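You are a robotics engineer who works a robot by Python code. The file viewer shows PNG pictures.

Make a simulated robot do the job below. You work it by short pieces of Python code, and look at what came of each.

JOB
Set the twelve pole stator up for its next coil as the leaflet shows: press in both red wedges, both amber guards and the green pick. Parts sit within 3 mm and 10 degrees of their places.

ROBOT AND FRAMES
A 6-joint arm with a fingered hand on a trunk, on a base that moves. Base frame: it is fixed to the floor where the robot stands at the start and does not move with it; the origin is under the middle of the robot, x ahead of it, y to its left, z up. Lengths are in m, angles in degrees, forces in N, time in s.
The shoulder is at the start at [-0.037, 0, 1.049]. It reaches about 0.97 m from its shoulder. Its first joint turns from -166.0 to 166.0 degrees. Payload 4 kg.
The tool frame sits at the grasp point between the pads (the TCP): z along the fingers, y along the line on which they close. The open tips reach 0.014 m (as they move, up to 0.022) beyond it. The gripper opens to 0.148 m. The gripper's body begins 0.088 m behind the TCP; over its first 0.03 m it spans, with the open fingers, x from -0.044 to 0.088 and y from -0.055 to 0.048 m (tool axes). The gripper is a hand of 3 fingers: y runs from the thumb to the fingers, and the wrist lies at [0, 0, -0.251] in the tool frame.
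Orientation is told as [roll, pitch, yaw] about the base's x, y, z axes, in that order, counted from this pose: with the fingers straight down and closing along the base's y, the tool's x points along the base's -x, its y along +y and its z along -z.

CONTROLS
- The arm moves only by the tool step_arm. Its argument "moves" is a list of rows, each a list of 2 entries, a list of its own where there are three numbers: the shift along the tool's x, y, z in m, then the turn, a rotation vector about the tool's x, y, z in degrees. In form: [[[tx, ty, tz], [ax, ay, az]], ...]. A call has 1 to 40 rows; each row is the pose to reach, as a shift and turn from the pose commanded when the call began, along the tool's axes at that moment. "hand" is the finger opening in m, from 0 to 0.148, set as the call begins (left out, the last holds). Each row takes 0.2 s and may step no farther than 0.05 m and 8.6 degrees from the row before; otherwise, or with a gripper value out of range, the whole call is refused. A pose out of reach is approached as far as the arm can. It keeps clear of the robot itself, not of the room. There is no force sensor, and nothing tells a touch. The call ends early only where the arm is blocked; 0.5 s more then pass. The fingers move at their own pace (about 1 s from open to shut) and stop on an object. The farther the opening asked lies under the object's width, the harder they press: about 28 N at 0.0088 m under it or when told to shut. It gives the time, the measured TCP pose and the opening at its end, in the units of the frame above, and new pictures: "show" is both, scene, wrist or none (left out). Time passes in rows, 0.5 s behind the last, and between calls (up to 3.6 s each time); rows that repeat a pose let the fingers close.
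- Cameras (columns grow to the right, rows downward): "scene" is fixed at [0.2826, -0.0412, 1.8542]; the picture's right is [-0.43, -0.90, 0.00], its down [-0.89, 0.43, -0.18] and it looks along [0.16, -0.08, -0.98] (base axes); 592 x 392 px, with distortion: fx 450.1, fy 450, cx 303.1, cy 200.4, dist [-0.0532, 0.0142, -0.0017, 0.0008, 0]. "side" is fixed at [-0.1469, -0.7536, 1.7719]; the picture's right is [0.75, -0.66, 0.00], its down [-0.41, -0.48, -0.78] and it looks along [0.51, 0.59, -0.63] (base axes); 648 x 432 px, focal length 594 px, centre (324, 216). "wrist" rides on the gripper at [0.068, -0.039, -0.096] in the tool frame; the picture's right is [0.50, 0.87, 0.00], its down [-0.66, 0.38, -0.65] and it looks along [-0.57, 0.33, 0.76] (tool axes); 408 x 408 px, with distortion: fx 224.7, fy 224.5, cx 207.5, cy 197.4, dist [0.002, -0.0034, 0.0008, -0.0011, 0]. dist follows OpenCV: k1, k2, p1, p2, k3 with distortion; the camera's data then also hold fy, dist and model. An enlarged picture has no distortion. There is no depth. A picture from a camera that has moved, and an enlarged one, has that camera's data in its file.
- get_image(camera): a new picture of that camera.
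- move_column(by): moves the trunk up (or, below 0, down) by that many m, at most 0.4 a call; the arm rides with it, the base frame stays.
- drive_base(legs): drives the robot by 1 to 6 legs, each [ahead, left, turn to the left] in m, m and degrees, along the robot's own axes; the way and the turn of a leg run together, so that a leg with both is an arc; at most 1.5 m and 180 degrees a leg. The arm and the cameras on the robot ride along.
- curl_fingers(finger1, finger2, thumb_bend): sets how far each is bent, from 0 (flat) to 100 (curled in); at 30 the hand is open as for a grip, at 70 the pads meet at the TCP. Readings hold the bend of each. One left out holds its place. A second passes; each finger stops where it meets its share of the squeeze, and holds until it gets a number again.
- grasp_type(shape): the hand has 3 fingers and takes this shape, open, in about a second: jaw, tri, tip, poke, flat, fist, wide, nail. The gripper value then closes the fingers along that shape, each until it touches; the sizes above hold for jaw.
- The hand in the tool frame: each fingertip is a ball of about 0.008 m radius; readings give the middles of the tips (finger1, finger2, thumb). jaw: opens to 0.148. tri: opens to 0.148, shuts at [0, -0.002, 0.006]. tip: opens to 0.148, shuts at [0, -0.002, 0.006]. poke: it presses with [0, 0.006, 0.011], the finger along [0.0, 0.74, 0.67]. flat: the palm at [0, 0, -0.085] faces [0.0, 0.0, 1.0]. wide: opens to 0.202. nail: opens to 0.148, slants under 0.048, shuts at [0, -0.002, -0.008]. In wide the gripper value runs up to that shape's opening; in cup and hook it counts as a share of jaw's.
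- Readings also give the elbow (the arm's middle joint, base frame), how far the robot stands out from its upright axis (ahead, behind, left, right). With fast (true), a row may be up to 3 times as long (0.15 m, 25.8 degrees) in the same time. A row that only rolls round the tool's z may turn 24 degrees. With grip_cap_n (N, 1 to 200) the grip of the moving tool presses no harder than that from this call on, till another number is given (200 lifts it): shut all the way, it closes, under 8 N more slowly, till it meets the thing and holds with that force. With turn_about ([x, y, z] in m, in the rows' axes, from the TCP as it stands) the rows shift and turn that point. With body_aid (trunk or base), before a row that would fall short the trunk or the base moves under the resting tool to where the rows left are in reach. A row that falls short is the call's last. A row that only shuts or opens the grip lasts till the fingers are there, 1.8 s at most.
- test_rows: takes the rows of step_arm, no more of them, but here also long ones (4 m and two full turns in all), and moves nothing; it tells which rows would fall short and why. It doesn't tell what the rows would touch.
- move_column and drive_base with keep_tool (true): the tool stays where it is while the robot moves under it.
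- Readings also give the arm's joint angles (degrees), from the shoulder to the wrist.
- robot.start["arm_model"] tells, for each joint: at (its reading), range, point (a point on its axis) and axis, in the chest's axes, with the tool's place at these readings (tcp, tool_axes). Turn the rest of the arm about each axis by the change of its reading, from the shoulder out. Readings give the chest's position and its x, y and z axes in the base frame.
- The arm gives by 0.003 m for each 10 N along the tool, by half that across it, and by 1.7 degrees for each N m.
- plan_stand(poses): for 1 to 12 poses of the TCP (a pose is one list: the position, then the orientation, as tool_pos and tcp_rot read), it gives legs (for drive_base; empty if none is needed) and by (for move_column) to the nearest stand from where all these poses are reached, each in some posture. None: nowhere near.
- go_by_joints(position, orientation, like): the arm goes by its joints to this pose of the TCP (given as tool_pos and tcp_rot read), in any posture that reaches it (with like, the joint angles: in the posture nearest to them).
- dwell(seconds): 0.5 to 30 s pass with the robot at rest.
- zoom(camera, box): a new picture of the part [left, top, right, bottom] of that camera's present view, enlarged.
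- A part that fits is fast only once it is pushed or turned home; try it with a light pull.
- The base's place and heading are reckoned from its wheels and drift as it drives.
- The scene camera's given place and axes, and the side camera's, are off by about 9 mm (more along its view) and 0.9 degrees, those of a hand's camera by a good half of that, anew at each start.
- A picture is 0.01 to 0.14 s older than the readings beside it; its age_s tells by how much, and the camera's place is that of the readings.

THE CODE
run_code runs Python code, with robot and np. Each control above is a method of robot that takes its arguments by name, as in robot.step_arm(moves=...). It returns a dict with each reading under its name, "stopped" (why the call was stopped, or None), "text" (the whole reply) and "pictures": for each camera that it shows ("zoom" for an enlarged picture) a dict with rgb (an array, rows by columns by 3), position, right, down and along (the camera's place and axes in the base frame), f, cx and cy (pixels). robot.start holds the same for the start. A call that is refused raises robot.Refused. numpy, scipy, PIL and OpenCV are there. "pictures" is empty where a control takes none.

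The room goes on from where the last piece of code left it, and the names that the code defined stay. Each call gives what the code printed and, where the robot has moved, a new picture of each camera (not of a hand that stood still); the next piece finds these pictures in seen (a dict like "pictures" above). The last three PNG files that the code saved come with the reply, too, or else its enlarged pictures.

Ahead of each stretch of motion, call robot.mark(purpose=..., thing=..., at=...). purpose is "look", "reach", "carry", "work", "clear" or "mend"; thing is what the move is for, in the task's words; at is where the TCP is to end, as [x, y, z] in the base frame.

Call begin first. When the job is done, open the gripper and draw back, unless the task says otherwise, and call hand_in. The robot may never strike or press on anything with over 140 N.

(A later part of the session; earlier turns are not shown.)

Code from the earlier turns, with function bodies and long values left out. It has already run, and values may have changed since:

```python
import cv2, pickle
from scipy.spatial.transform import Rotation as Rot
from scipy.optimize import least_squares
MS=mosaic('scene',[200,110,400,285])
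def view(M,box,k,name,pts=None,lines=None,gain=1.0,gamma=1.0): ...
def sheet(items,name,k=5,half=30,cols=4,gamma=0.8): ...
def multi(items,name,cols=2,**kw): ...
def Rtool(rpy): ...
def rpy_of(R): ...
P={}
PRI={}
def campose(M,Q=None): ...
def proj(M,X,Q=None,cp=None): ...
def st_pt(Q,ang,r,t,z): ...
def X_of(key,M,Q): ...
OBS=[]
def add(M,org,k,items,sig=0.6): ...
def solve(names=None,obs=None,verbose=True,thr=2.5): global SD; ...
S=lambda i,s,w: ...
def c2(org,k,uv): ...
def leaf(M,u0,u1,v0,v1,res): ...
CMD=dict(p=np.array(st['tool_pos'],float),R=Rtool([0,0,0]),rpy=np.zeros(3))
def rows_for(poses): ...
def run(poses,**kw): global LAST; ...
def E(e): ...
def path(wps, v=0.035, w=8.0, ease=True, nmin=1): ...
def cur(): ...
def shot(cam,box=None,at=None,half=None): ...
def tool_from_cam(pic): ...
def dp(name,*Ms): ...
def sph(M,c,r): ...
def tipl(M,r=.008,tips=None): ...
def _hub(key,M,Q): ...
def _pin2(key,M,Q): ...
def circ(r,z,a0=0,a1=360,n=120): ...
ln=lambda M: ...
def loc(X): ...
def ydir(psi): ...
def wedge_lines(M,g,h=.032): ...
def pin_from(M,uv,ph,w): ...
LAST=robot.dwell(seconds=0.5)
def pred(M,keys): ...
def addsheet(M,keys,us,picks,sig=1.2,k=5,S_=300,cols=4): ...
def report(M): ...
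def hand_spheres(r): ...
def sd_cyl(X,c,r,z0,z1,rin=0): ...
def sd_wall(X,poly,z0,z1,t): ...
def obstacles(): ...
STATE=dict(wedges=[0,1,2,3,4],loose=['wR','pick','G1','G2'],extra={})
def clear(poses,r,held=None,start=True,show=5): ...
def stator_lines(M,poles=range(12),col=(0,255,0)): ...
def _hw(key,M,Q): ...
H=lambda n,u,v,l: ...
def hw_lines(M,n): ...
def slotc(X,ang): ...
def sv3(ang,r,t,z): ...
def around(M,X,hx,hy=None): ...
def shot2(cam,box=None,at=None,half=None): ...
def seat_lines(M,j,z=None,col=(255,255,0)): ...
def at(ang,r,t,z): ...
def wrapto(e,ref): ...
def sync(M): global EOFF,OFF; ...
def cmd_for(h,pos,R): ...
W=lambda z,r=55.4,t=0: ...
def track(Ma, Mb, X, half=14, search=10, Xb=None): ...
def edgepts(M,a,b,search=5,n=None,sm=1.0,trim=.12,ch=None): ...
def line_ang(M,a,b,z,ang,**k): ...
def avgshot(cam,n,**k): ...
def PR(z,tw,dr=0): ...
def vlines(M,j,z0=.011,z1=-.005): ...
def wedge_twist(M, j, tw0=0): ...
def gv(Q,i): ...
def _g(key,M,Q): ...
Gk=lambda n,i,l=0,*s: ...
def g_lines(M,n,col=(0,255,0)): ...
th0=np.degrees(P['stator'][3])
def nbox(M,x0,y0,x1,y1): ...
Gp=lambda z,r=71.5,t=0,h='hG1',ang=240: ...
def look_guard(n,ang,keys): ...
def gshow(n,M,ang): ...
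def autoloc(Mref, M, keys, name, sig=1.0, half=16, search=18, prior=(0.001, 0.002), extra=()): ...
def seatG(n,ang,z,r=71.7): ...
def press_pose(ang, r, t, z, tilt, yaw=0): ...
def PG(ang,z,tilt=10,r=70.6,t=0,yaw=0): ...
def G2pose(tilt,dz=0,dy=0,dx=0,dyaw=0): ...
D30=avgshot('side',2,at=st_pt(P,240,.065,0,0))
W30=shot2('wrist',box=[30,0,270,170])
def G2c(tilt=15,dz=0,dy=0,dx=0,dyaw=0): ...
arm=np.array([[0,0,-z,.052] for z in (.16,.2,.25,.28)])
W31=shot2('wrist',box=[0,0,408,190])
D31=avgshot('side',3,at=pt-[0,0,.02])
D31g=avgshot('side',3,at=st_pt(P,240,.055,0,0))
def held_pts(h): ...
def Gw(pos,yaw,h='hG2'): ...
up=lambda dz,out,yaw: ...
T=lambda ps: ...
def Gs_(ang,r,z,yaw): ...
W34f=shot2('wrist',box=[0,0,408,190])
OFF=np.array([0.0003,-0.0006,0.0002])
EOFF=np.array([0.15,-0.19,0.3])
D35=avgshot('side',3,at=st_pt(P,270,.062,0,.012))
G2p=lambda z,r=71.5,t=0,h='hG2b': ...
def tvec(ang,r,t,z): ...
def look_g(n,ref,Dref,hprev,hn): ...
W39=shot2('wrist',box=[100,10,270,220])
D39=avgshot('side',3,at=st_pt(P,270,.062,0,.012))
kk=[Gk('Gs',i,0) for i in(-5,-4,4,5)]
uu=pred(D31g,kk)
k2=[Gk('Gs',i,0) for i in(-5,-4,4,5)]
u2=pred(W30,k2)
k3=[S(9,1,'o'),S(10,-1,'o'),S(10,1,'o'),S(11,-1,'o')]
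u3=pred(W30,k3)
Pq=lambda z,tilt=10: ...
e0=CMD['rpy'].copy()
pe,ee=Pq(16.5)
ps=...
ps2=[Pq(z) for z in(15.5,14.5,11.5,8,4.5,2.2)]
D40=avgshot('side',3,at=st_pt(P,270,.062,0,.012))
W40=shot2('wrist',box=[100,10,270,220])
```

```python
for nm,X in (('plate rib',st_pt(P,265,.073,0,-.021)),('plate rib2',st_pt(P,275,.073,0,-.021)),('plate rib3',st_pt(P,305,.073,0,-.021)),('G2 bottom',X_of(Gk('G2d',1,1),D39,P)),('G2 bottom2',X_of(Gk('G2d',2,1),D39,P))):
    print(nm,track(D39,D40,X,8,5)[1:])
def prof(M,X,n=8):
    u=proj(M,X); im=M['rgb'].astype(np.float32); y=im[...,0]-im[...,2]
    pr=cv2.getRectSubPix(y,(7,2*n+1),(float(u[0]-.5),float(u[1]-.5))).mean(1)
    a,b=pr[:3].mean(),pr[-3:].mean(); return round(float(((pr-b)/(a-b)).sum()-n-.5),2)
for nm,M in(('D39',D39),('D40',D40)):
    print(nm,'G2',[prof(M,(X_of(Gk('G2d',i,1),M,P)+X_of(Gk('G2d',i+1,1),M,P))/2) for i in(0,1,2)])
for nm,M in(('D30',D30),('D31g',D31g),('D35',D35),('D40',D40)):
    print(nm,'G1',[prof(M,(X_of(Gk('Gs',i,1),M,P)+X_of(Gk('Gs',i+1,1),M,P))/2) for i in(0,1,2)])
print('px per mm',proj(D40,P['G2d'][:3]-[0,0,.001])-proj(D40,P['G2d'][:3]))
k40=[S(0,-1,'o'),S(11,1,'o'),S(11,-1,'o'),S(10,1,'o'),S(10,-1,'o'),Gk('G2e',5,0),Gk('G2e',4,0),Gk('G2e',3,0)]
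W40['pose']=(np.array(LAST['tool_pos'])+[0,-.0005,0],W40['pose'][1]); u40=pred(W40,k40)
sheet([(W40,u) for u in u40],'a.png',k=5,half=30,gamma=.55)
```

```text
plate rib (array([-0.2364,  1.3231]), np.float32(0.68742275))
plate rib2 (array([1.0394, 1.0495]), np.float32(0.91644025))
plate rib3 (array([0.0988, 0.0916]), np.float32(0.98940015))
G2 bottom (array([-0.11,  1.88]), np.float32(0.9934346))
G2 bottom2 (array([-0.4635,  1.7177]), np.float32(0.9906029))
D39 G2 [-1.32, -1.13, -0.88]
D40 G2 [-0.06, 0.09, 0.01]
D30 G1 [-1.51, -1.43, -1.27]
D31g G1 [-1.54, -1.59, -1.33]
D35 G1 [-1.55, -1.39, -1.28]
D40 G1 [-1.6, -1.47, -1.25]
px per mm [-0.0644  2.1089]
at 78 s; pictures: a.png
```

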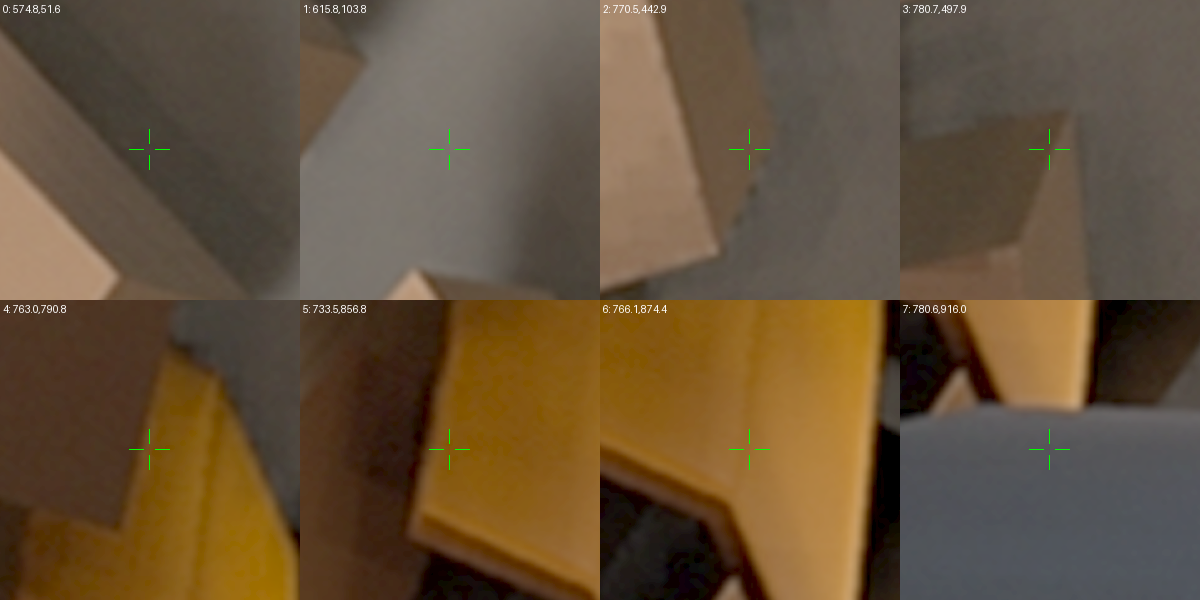

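```python
def twG(n,ang,z,tw,r=71.7,piv=60.3):
    a=np.radians(tw); L=r-piv
    P[n]=np.r_[st_pt(P,ang,(piv+L*np.cos(a))/1e3,L*np.sin(a)/1e3,z/1e3),P['stator'][3]+np.radians(ang-90+tw)]
twG('Ga',240,9,1.9); twG('Gb',270,9,-8.1)
for nm,M in(('D39',D39),('D40',D40)):
    for n,ii in(('Ga',(-1,0,1,2)),('Gb',(-2,-1,0,1,2))):
        print(nm,n,[prof(M,(X_of(Gk(n,i,1),M,P)+X_of(Gk(n,i+1,1),M,P))/2) for i in ii])
rim=[(proj(D40,np.array([st_pt(P,a,r_/1e3,0,z/1e3) for a in range(215,310,2)])),(0,255,255)) for r_,z in((77.8,-21),(77.8,-31),(68.3,-21))]
view(D40,[160,200,420,360],5.3,'a.png',gamma=.55,lines=g_lines(D40,'Ga')+g_lines(D40,'Gb')+rim)
view(D40,[160,200,420,360],5.3,'b.png',gamma=.55)
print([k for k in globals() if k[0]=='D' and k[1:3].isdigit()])
```

```text
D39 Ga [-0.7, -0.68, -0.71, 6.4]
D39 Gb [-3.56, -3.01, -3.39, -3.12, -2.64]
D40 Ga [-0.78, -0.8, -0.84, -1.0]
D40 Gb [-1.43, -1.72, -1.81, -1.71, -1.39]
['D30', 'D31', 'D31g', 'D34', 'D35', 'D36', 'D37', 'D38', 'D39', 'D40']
at 78 s; pictures: a.png, b.png
```

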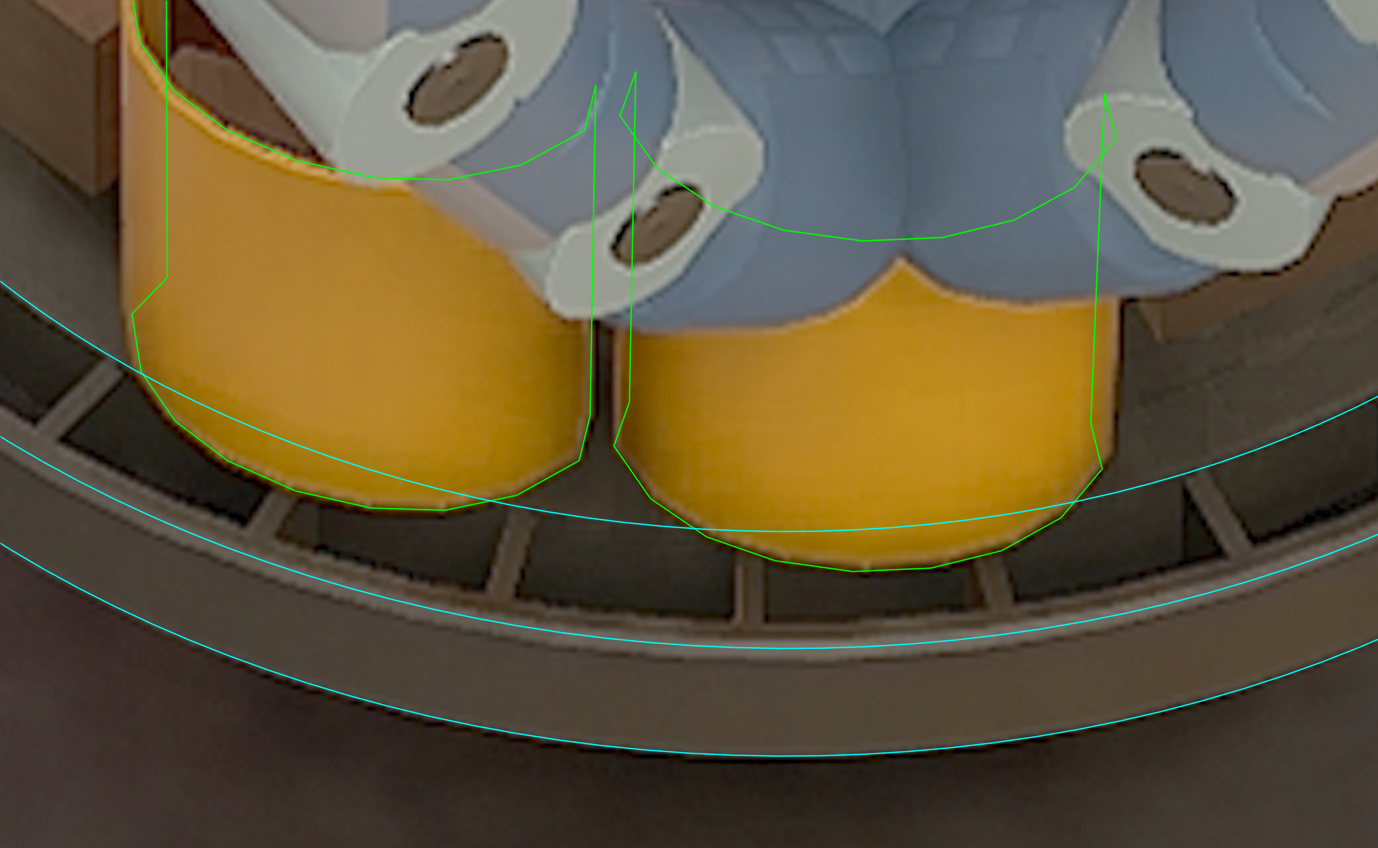

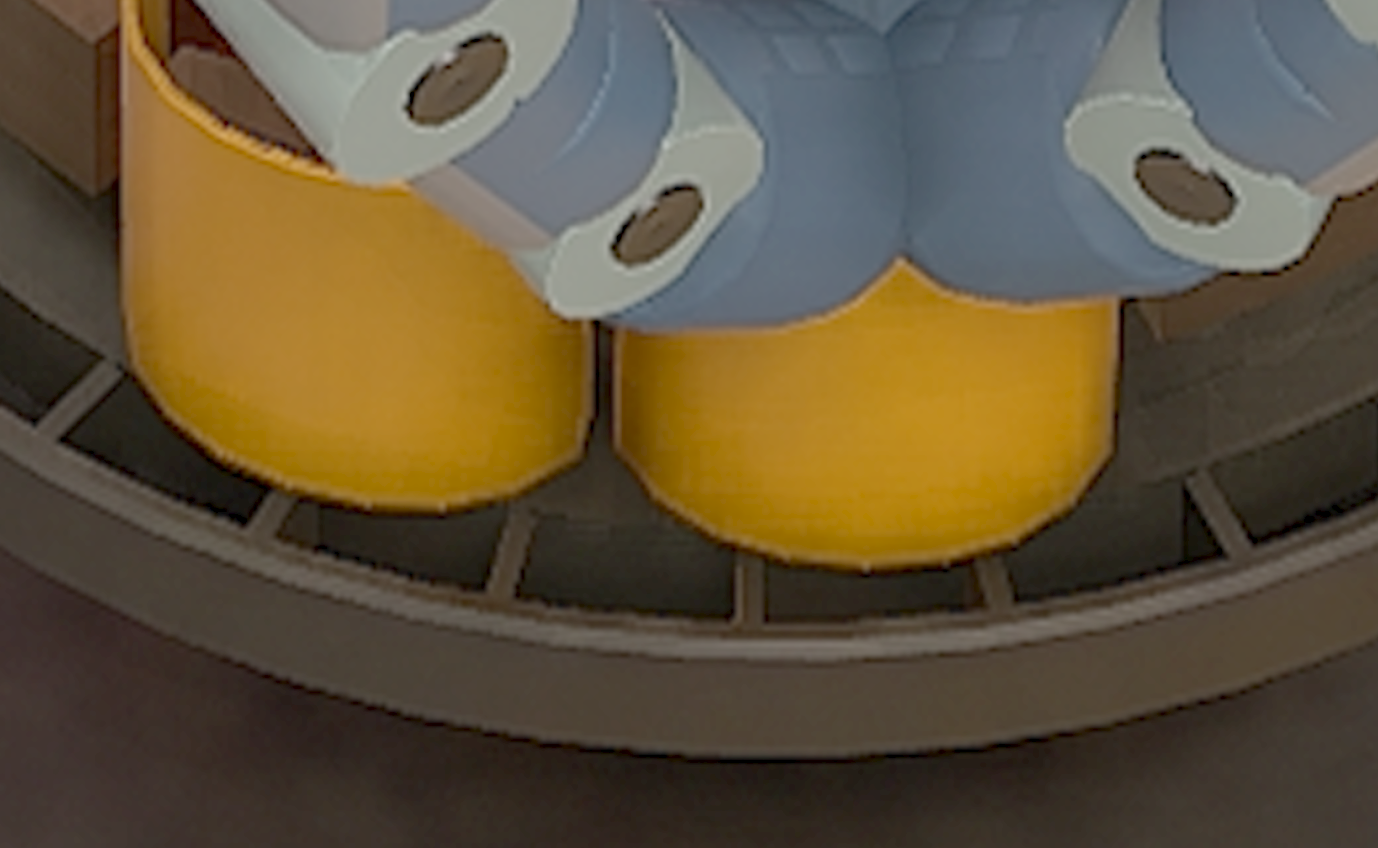

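```python
r=run([Pq(0.2),Pq(-1.2)])
D41=avgshot('side',3,at=st_pt(P,270,.062,0,.012))
for nm,M in(('D40',D40),('D41',D41)):
    for n,ii in(('Ga',(-1,0,1,2)),('Gb',(-2,-1,0,1,2))):
        print(nm,n,[prof(M,(X_of(Gk(n,i,1),M,P)+X_of(Gk(n,i+1,1),M,P))/2) for i in ii])
for nm,X in (('plate rib',st_pt(P,265,.075,0,-.021)),('plate rib2',st_pt(P,275,.075,0,-.021)),('plate rib3',st_pt(P,305,.073,0,-.021)),('G2 bottom',X_of(Gk('G2d',1,1),D39,P)),('G2 bottom2',X_of(Gk('G2d',-3,1),D39,P))):
    print(nm,track(D40,D41,X,7,4)[1:])
view(D41,[160,200,420,360],5.3,'b.png',gamma=.55)
```

```text
t 79.0 stopped None pos [0.4138, -0.1871, 0.9263] err mm [ 1.4621 -0.0044  8.4309] rot [-9.8, 0.4, 142.7] w 0.0002
   tips [[0.0074, 0.0022, 0.0065], [-0.0046, 0.0036, 0.0052], [-0.0002, -0.0072, 0.0057]] q [29.3, 15.9, 0.0, 106.3, 19.8, 48.9, 85.4] bend [71.0, 71.0, 70.0]
D40 Ga [-0.78, -0.8, -0.84, -1.0]
D40 Gb [-1.43, -1.72, -1.81, -1.71, -1.39]
D41 Ga [-0.84, -0.82, -0.81, -1.0]
D41 Gb [-1.54, -1.66, -1.73, -1.69, -1.11]
plate rib (array([ 0.0976, -0.0035]), np.float32(0.99943906))
plate rib2 (array([-0.0103,  0.0092]), np.float32(0.99860746))
plate rib3 (array([0.0597, 0.0584]), np.float32(0.99736595))
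G2 bottom (array([0.2726, 0.0392]), np.float32(0.9995576))
G2 bottom2 (array([ 0.3055, -0.2188]), np.float32(0.9960543))
at 79 s; pictures: scene, wrist, side, b.png
```

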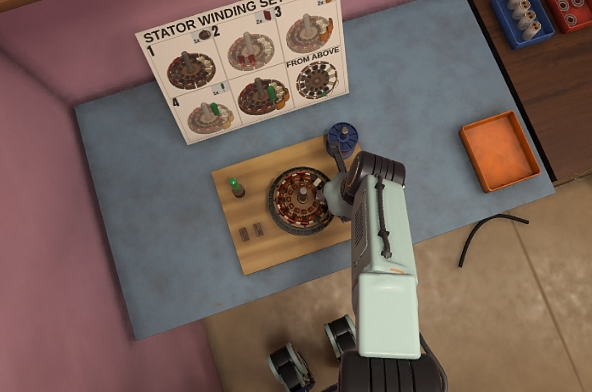

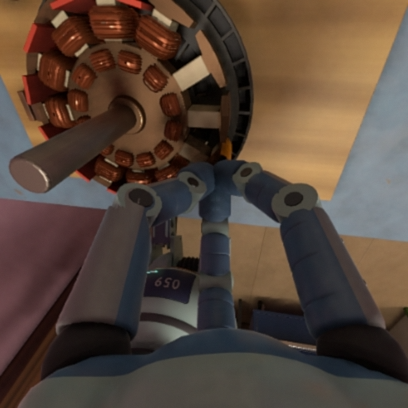

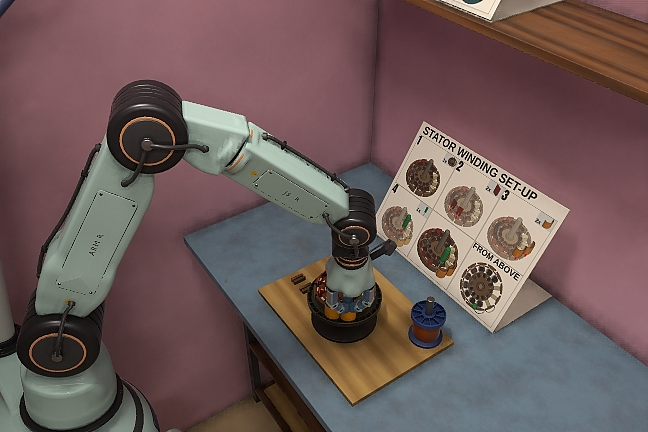

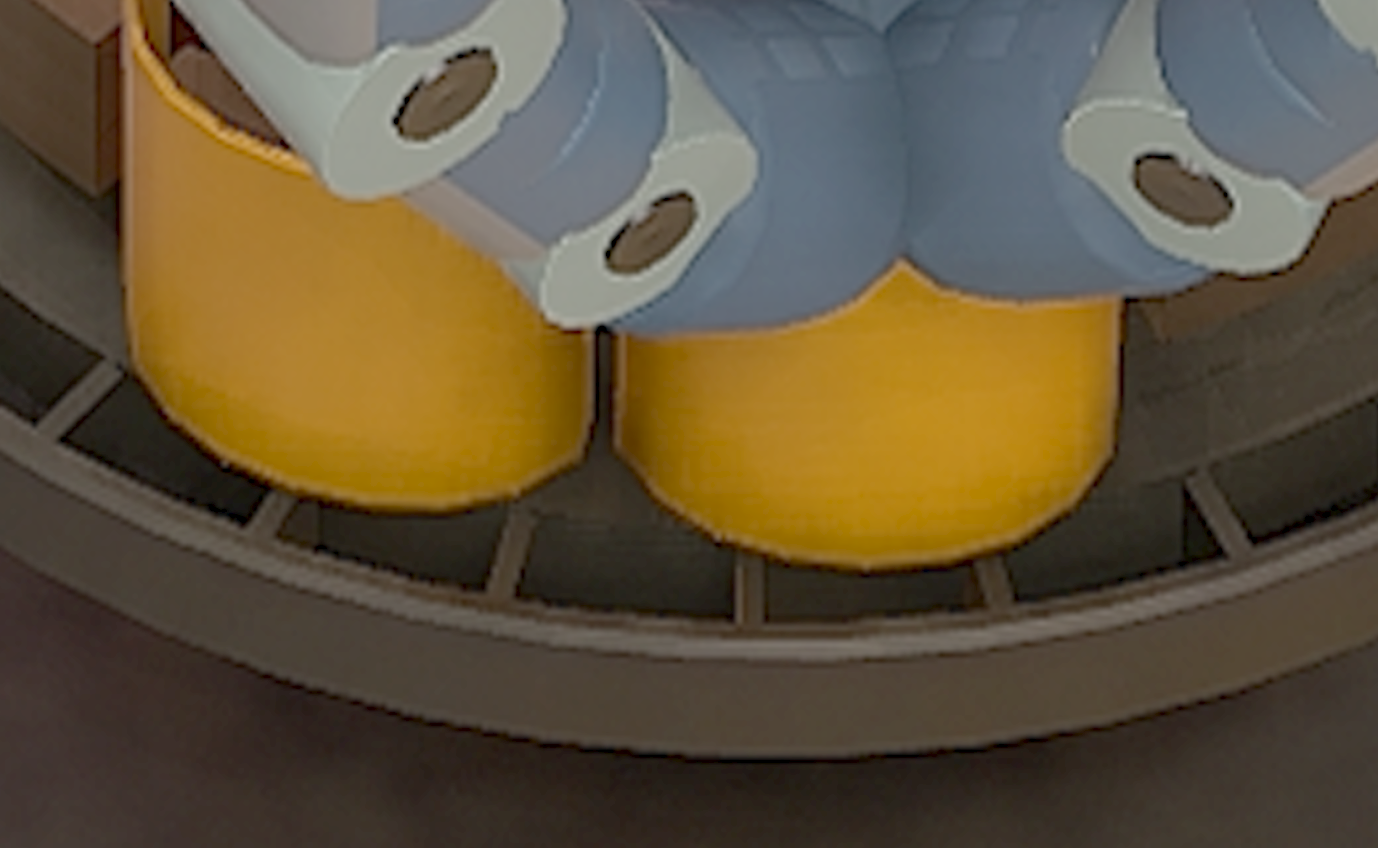

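```python
def green_edge(M,X,h,step=3):
    u=proj(M,X); im=cv2.GaussianBlur(M['rgb'].astype(np.float32),(0,0),.8)
    g=(im[...,1]-.5*(im[...,0]+im[...,2]))/(im.sum(-1)/3+10)
    m=(g>.13).astype(np.uint8); m[:max(0,int(u[1]-h))]=0; m[int(u[1]+h):]=0; m[:,:max(0,int(u[0]-h))]=0; m[:,int(u[0]+h):]=0
    m=cv2.morphologyEx(m,cv2.MORPH_CLOSE,np.ones((5,5),np.uint8))
    cs,_=cv2.findContours(m,cv2.RETR_EXTERNAL,cv2.CHAIN_APPROX_NONE); c=max(cs,key=cv2.contourArea)[:,0].astype(float)+.5
    return c[::step]
pt=P['picktop']; Ed=[(W31,green_edge(W31,pt-[0,0,.025],330,14)),(W34f,green_edge(W34f,pt-[0,0,.025],300,12)),(D31,green_edge(D31,pt-[0,0,.025],110,4)),(MS,green_edge(MS,pt-[0,0,.025],90,3))]
multi([(M,around(M,pt-[0,0,.035],h),600/(2*h),dict(pts=E_)) for (M,E_),h in zip(Ed,(380,320,130,100))],'a.png',gamma=.7)
print([len(e) for _,e in Ed])
```

```text
[77, 67, 79, 66]
at 79 s; pictures: a.png
```

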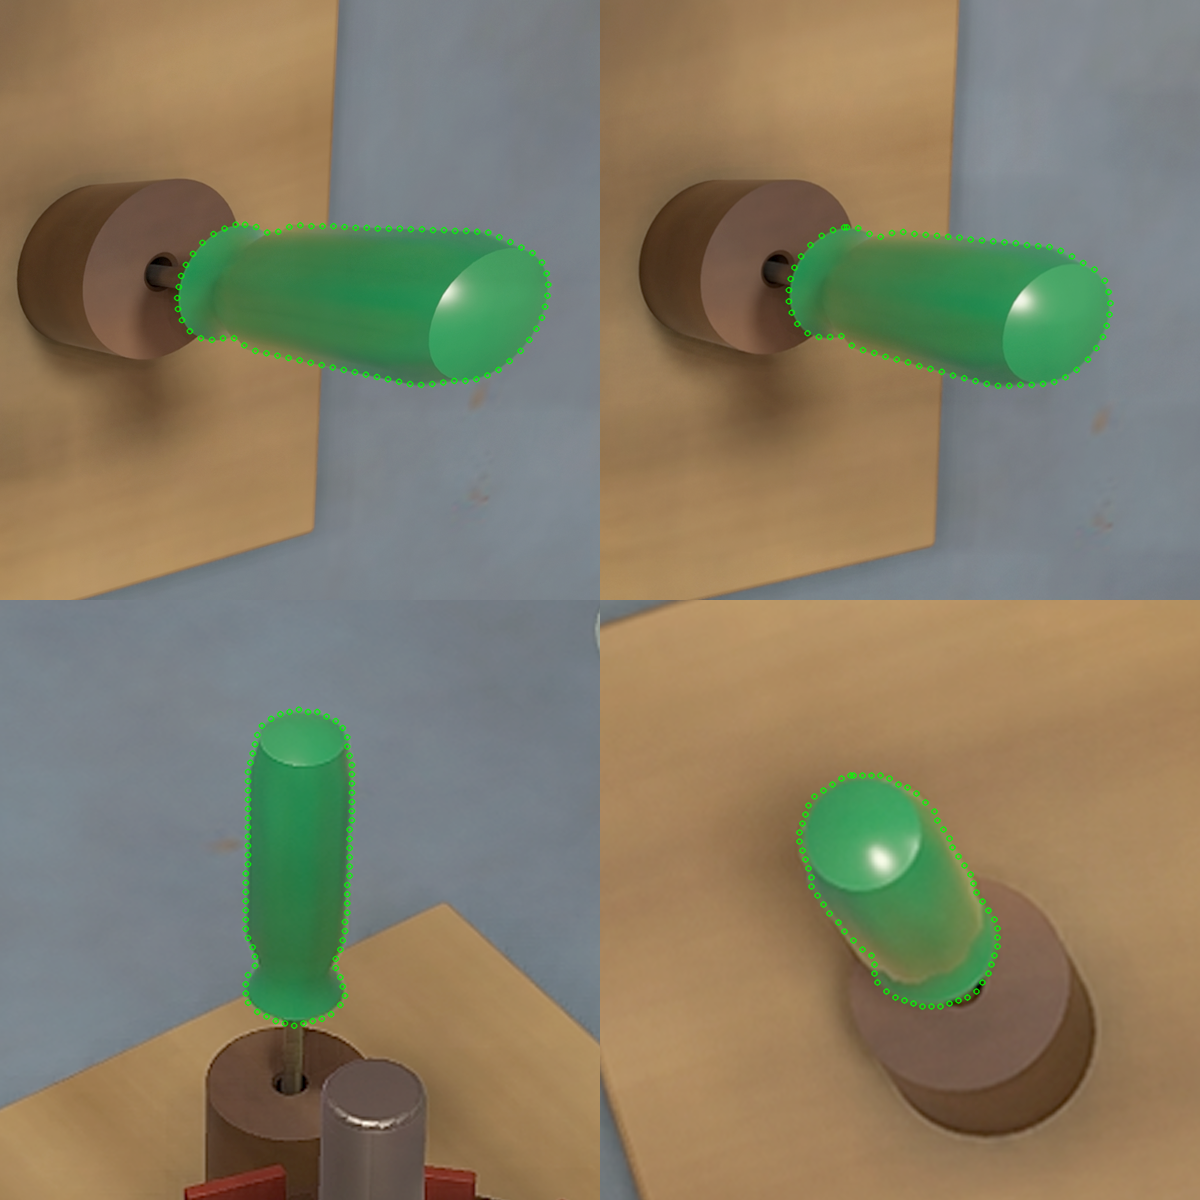

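```python
def prof_poly(q):
    rt,s1,rb,s2,rb2,s3,rn,s4,rf=q
    return np.array([[0,0],[0,rt],[s1,rb],[s2,rb2],[s3,rn],[s4,rf],[s4,0]])
def ray_sd(o_,D,top,ax,q):
    # smallest signed distance (mm) of each ray from the handle
    poly=prof_poly(q); ss=np.linspace(0,q[7],240); rr=np.interp(ss,poly[1:-1,0],poly[1:-1,1])
    ss=np.r_[ss,poly[1:-1,0]]; rr=np.r_[rr,poly[1:-1,1]]
    w=(o_-top)*1e3; t=(ss[None]-w@ax)/(D@ax)[:,None]
    Xp=w[None,None]+t[...,None]*D[:,None,:]-ss[None,:,None]*ax
    rho=np.linalg.norm(Xp,axis=-1); return (rho-rr[None]).min(1)
def rays(M,uv):
    p,R=campose(M,P); D=np.c_[(uv[:,0]-M['cx'])/M['f'],(uv[:,1]-M['cy'])/M['f'],np.ones(len(uv))]@R.T
    return p,D/np.linalg.norm(D,axis=1)[:,None]
RY=[rays(M,E_) for M,E_ in Ed]
def axis(a,b): v=np.array([a,b,-1.]); return v/np.linalg.norm(v)
def res(x):
    out=[ray_sd(o_,D,x[:3]/1e3,axis(*x[3:5]),x[5:14])-b for (o_,D),b in zip(RY,(0,0,x[14],x[15]))]
    return np.r_[np.concatenate(out),x[14:16]]
x0=np.r_[pt*1e3,0,0,7,6,8.5,40,8.3,48,6,55,8,0,0]
s=least_squares(res,x0,loss='soft_l1',f_scale=.3,x_scale=[1,1,1,.02,.02]+[1]*11); print(np.round(s.x,3),np.sqrt((s.fun**2).mean()))
PK=dict(top=s.x[:3]/1e3,ax=axis(*s.x[3:5]),q=s.x[5:14]); print('lean',np.degrees(np.arccos(-PK['ax'][2])))
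def pick_lines(M,top,ax,L=103.5,col=(255,0,255)):
    a=np.cross(ax,[1,0,0.]);a/=np.linalg.norm(a);b=np.cross(ax,a); th=np.linspace(0,2*np.pi,33); out=[]
    for s_,r_ in list(prof_poly(PK['q'])[1:-1])+[(L,1.5)]:
        out.append((proj(M,top+ax*s_/1e3+r_/1e3*(np.cos(th)[:,None]*a+np.sin(th)[:,None]*b)),col))
    return out+[(proj(M,np.array([top+ax*PK['q'][7]/1e3,top+ax*L/1e3])),col)]
multi([(M,around(M,pt-[0,0,.035],h),600/(2*h),dict(lines=pick_lines(M,PK['top'],PK['ax']))) for (M,E_),h in zip(Ed,(380,320,130,100))],'a.png',gamma=.7)
```

```text
[552.256 -13.851 914.372  -0.022  -0.008   7.346   7.103   8.471  39.084   8.292  47.935   6.305  53.597   8.195  -0.01    0.067] 0.20422812687894865
lean 1.3678930218144767
at 79 s; pictures: a.png
```

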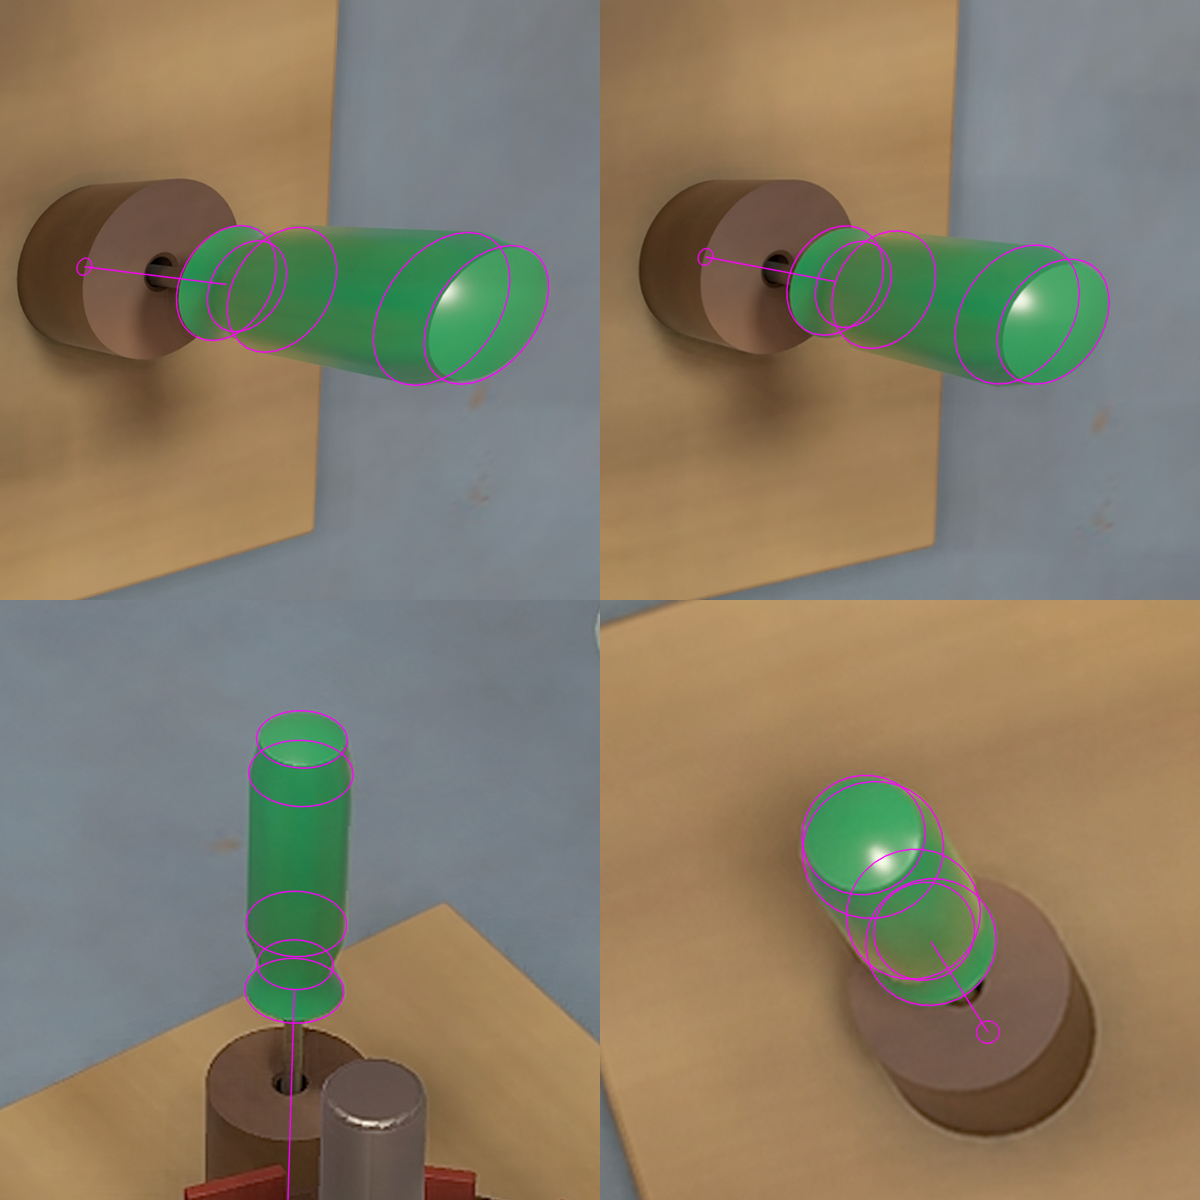

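```python
P['picktop']=PK['top'].copy()
YP=th0+225-270-120; print(YP)
def pick_pose(top,ax,depth=20,yaw=YP):
    R0_=Rtool([0,0,yaw]); v=np.cross(R0_[:,2],ax); R=Rot.from_rotvec(v/np.linalg.norm(v)*np.arcsin(np.linalg.norm(v))).as_matrix()@R0_ if np.linalg.norm(v)>1e-6 else R0_
    return top+ax*(depth-6)/1e3-OFF,wrapto(rpy_of(R),[0,0,yaw])-EOFF*[0,0,1]
wp1=[Pq(12),(at(270,71,0,46),[-7,0,-215]),(at(268,71,0,74),[-3,0,-210])]
ps1=path(wp1,v=0.016,w=7); clear(T(ps1[1:]),7,start=False)
robot.mark(purpose='clear',thing='second amber guard',at=ps1[-1][0].tolist())
r=run(ps1)
W42=shot2('wrist',box=[20,0,290,190]); D42=avgshot('side',3,at=st_pt(P,255,.055,0,0))
view(W42,[0,0,W42['rgb'].shape[1],W42['rgb'].shape[0]],.85,'b.png',lines=g_lines(W42,'Ga')+g_lines(W42,'Gb')+stator_lines(W42,[7,10,11,0]),gamma=.6)
view(D42,[180,130,460,330],5,'a.png',gamma=.6,lines=g_lines(D42,'Ga')+g_lines(D42,'Gb'))
```

```text
-202.25512717721634
clearance: [('G2s', 8.0, 'row0', 'sph20'), ('shaft', 10.0, 'row0', 'sph48'), ('G1s', 13.7, 'row0', 'sph41'), ('coils', 14.2, 'row0', 'sph62'), ('stator', 19.4, 'row0', 'sph20')]
t 80.6 stopped None pos [0.4089, -0.1876, 0.9752] err mm [-0.2158  0.961  -0.7778] rot [-3.2, 0.0, 149.9] w 0.0002
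   tips [[0.0065, 0.0026, 0.0061], [-0.0054, 0.0043, 0.0061], [-0.0002, -0.0072, 0.0057]] q [26.5, 12.0, 0.0, 101.7, 9.3, 57.2, 88.9] bend [70.0, 70.0, 70.0]
at 81 s; pictures: scene, wrist, side, b.png, a.png
```

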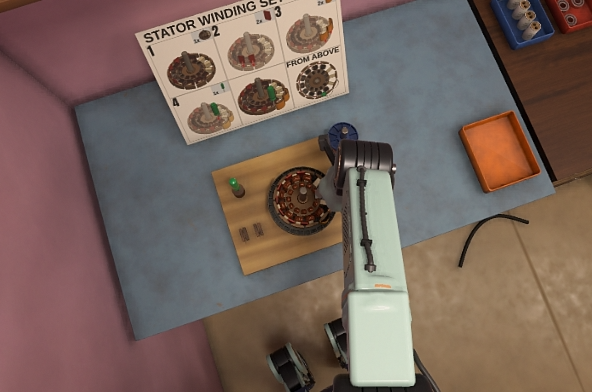

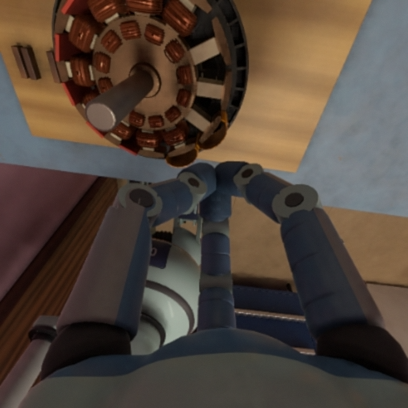

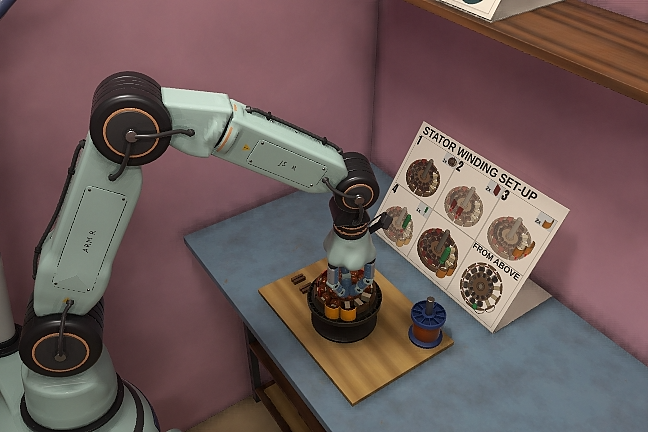

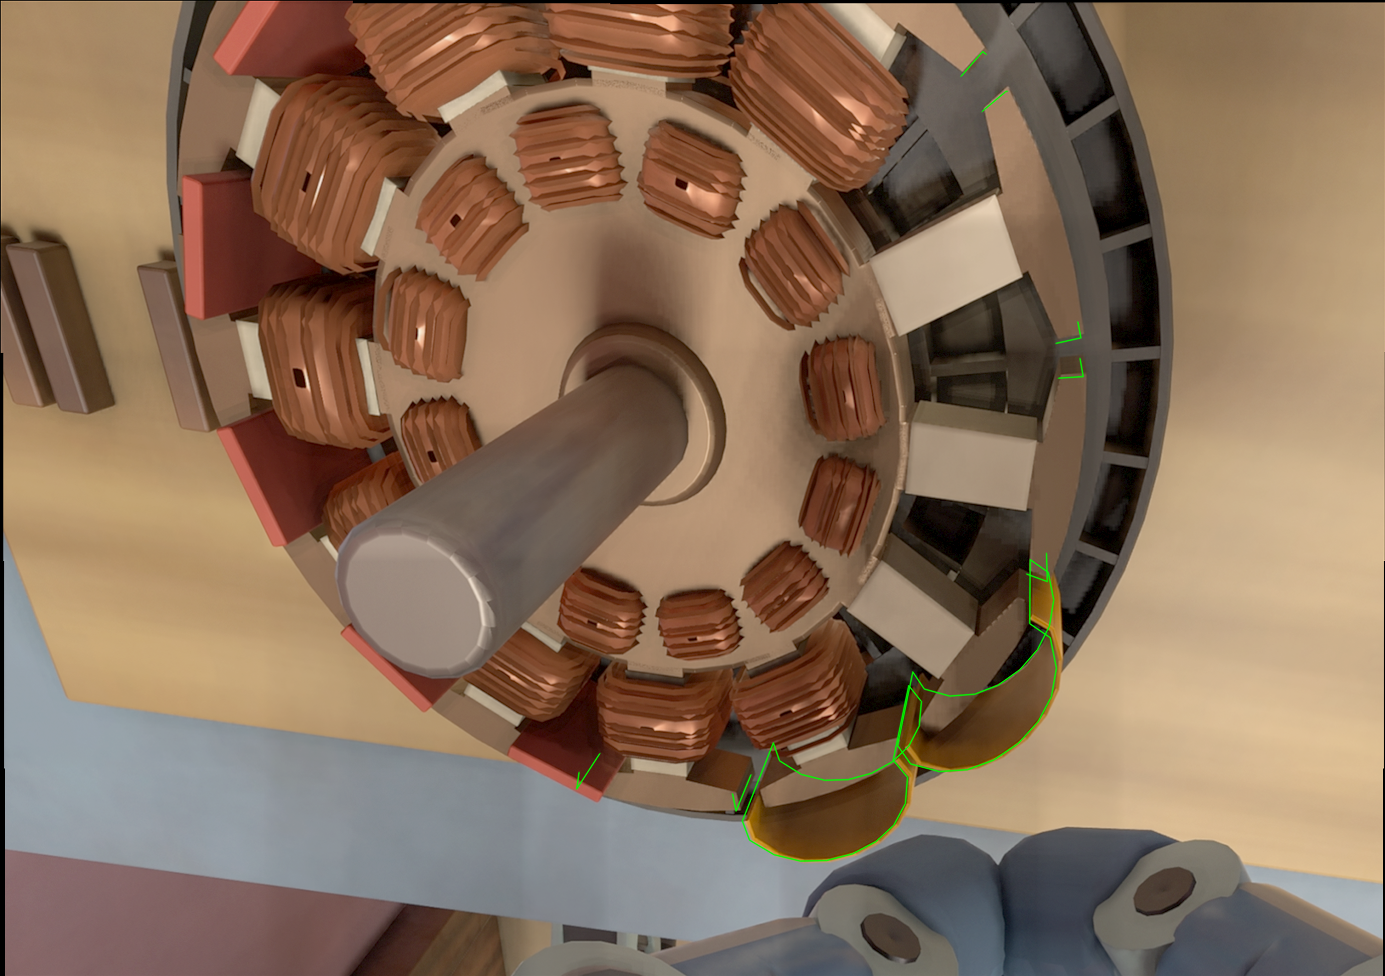

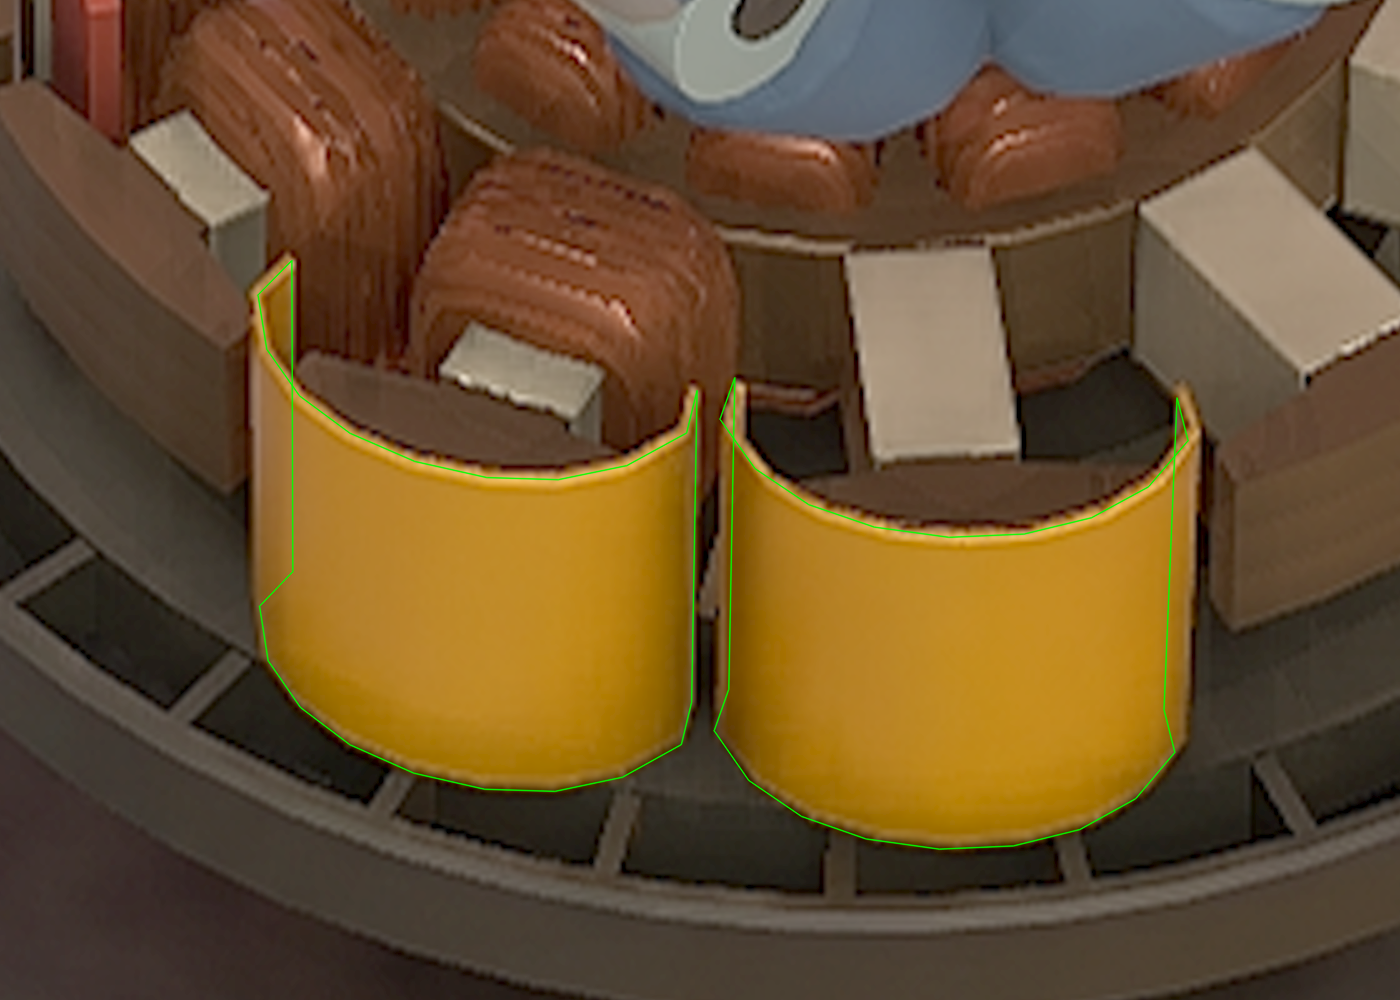

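```python
k42=[S(0,-1,'o'),S(11,1,'o'),S(11,-1,'o'),S(10,1,'o'),S(7,1,'o'),S(7,1,'i'),Gk('Ga',-5,0),Gk('Ga',-4,0),Gk('Ga',5,0),Gk('Gb',-5,0),Gk('Gb',5,0),Gk('Gb',4,0)]; u42=pred(W42,k42)
sheet([(W42,u) for u in u42],'a.png',k=7.5,half=20,gamma=.55)
```

```text
at 81 s; pictures: a.png
```

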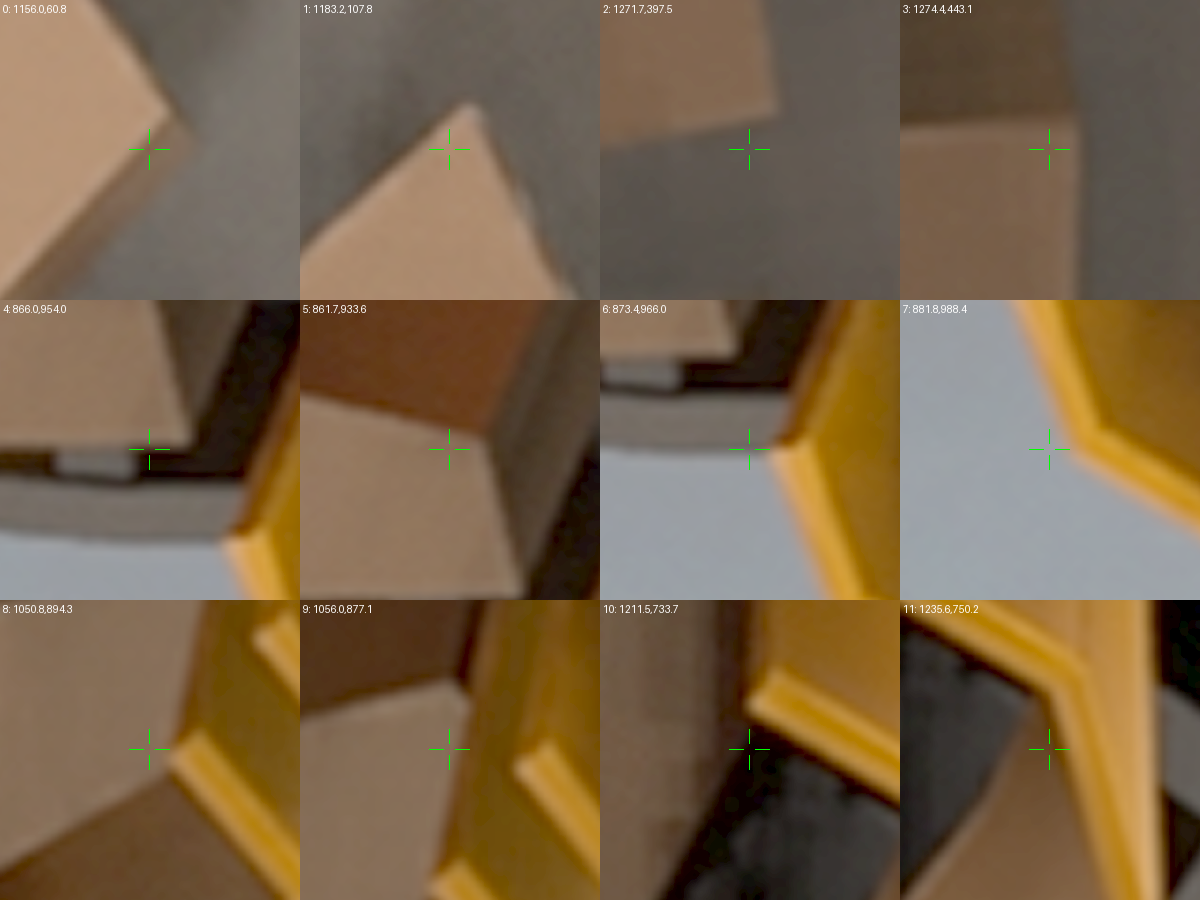

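```python
dp('dp42',W42,D42); PRI['dp42']=(np.zeros(6),np.array([.0012]*3+[.002]*3))
for n in('Ga','Gb'): PRI[n]=(P[n].copy(),np.array([.003,.003,.003,.3]))
addsheet(W42,k42,u42,[(169,112),(472,100),(779,113),(1078,119),(192,444),(484,436),(790,448),(1088,440),(183,747),(530,755),(761,686),(1064,680)],sig=.8,k=7.5)
add(D42,[180,130],5,[(Gk('Ga',-5,0),(293,259)),(Gk('Ga',-4,0),(258,293)),(Gk('Ga',5,0),(695,388)),(Gk('Gb',-5,0),(738,384)),(Gk('Gb',5,0),(1183,384)),(Gk('Gb',4,0),(1193,430))],sig=.5)
solve(['dp42','Ga','Gb'],[o_ for o_ in OBS if o_[0].get('dp')=='dp42']); report(W42)
for n,a in(('Ga',240),('Gb',270)):
    gshow(n,W42,a); print(n,'twist',np.degrees(P[n][3]-P['stator'][3])-(a-90),np.degrees(SD[n][3]))
OFF=np.array([0.0004,0.0004,-0.0004]); EOFF=np.array([0.15,-0.1,0.2])
pp,ee=pick_pose(PK['top'],PK['ax']); print(pp,ee)
ax=PK['ax']
wp=[(at(262,50,0,108),[-1,0,-207]),(np.array([.478,-.103,1.017]),[0,0,-204]),(pp-ax*.082+[-.012,-.014,0],ee),(pp-ax*.042,ee),(pp,ee)]
ps=path(wp,v=.028,w=8); print(len(ps)); clear(T(ps),23,held=arm,start=False,show=6)
print(robot.test_rows(moves=rows_for(ps))['text'])
for p,e in ps: print(np.round(p,3),np.round(e,1))
```

```text
rms(sig) 0.6258935221531436
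true [ 0.4091 -0.1883  0.9762] [ -2.8422  -0.183  149.7775]  true-cmd mm [0.0016 0.3081 0.2538] true-read [-0.3984  0.6081  0.0538] true-cam [ 1.1834 -0.7667 -0.8449] [ -3.2622  -0.1113 149.9086]
0 [[58.29, 14.39, 9.25], [61.97, 15.31, 9.25], [71.79, 0.36, 9.25], [62.9, -15.16, 9.25], [59.17, -14.47, 9.25]]
1 [[58.29, 14.39, -20.83], [61.97, 15.31, -20.83], [71.79, 0.36, -20.83], [62.9, -15.16, -20.83], [59.17, -14.47, -20.83]]
Ga twist 1.7558950780799307 0.2588081582592968
0 [[59.91, 14.84, 9.27], [63.67, 15.33, 9.27], [71.7, -0.66, 9.27], [61.07, -15.05, 9.27], [57.45, -13.93, 9.27]]
1 [[59.91, 14.84, -20.81], [63.67, 15.33, -20.81], [71.7, -0.66, -20.81], [61.07, -15.05, -20.81], [57.45, -13.93, -20.81]]
Gb twist -4.886546813915942 0.24529449391105795
[ 0.5515 -0.0144  0.9008] [   0.9269   -1.006  -202.4633]
14
clearance: [('pick', 5.4, 'row12', 'sph62'), ('shaft', 16.5, 'row1', 'sph62'), ('plate', 49.1, 'row12', 'sph34'), ('stator', 55.9, 'row12', 'sph33'), ('G2s', 60.0, 'row0', 'sph20'), ('W3', 60.2, 'row12', 'sph31')]
every row is in reach
fingertips at the last pose, as now bent (base frame): [[0.556, -0.019, 0.894], [0.545, -0.015, 0.895], [0.554, -0.007, 0.894]]
[ 0.41  -0.186  0.984] [  -2.6    0.  -209.4]
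[ 0.415 -0.176  1.005] [  -1.4    0.  -207.7]
[ 0.428 -0.157  1.013] [  -0.7    0.  -206.1]
[ 0.446 -0.137  1.016] [  -0.4    0.  -205.2]
[ 0.464 -0.119  1.017] [  -0.2    0.  -204.5]
[ 0.481 -0.1    1.017] [   0.    -0.  -203.9]
[ 0.498 -0.08   1.013] [   0.3   -0.2 -203.4]
[ 0.514 -0.061  1.006] [   0.6   -0.5 -203. ]
[ 0.529 -0.043  0.996] [   0.8   -0.8 -202.6]
[ 0.542 -0.026  0.981] [   0.9   -1.  -202.5]
[ 0.55  -0.017  0.959] [   0.9   -1.  -202.5]
[ 0.552 -0.014  0.933] [   0.9   -1.  -202.5]
[ 0.552 -0.014  0.909] [   0.9   -1.  -202.5]
[ 0.552 -0.014  0.901] [   0.9   -1.  -202.5]
at 81 s; pictures: scene, wrist, side
```

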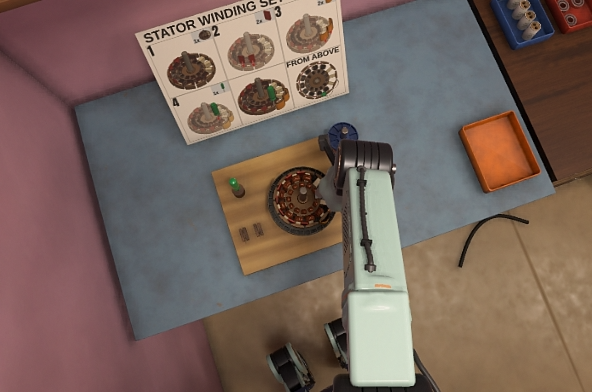

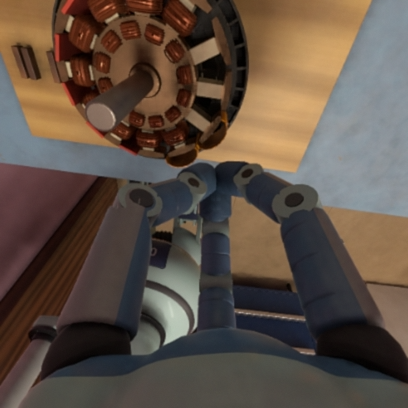

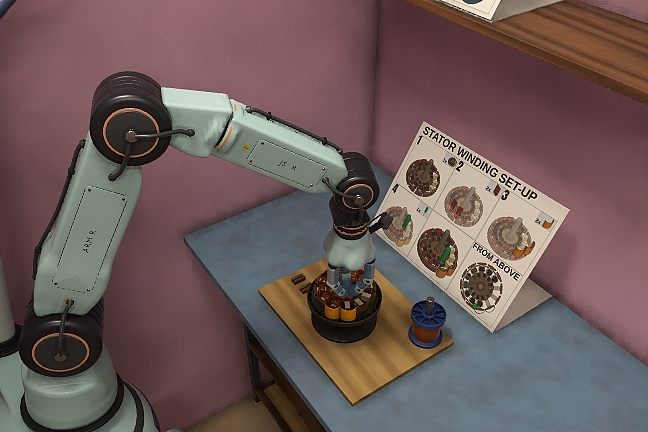

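```python
wp=[(at(262,52,0,108),[-1,0,-207]),(np.array([.478,-.103,1.017]),[0,0,-204]),(pp-ax*.088+[-.012,-.014,0],ee),(pp-ax*.052+[-.0007,-.001,0],ee)]
ps=path(wp,v=.026,w=8,ease=False)
ps=[((CMD['p']*.6+ps[0][0]*.4),(CMD['rpy']*.6+ps[0][1]*.4))]+ps+[(pp-ax*d/1e3,ee) for d in(35,22,11,3.5,0)]
clear(T(ps),24,held=arm,start=False,show=4)
robot.mark(purpose='reach',thing='green pick',at=pp.tolist())
r=run(ps,hand=0.032)
W43=shot2('wrist',box=[120,60,310,260]); D43=avgshot('side',2,at=PK['top']-[0,0,.025])
multi([(W43,[0,0,W43['rgb'].shape[1],W43['rgb'].shape[0]],.65,dict(lines=pick_lines(W43,PK['top'],PK['ax']))),(D43,around(D43,PK['top']-[0,0,.025],150),2.5,dict(lines=pick_lines(D43,PK['top'],PK['ax'])))],'a.png',gamma=.7)
```

```text
clearance: [('pick', 6.4, 'row15', 'sph62'), ('shaft', 16.8, 'row2', 'sph62'), ('plate', 48.8, 'row15', 'sph36'), ('stator', 55.5, 'row15', 'sph33')]
t 84.4 stopped None pos [0.5522, -0.0142, 0.8997] err mm [ 0.6572  0.1672 -1.0761] rot [0.9, -1.0, 157.4] w 0.0309
   tips [[0.0209, 0.0119, 0.0057], [-0.02, 0.0115, 0.0052], [0.0003, -0.0239, 0.0058]] q [1.1, 32.0, 0.0, 79.4, -0.4, 59.5, 111.7] bend [61.0, 62.0, 62.0]
at 84 s; pictures: scene, wrist, side, a.png
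```

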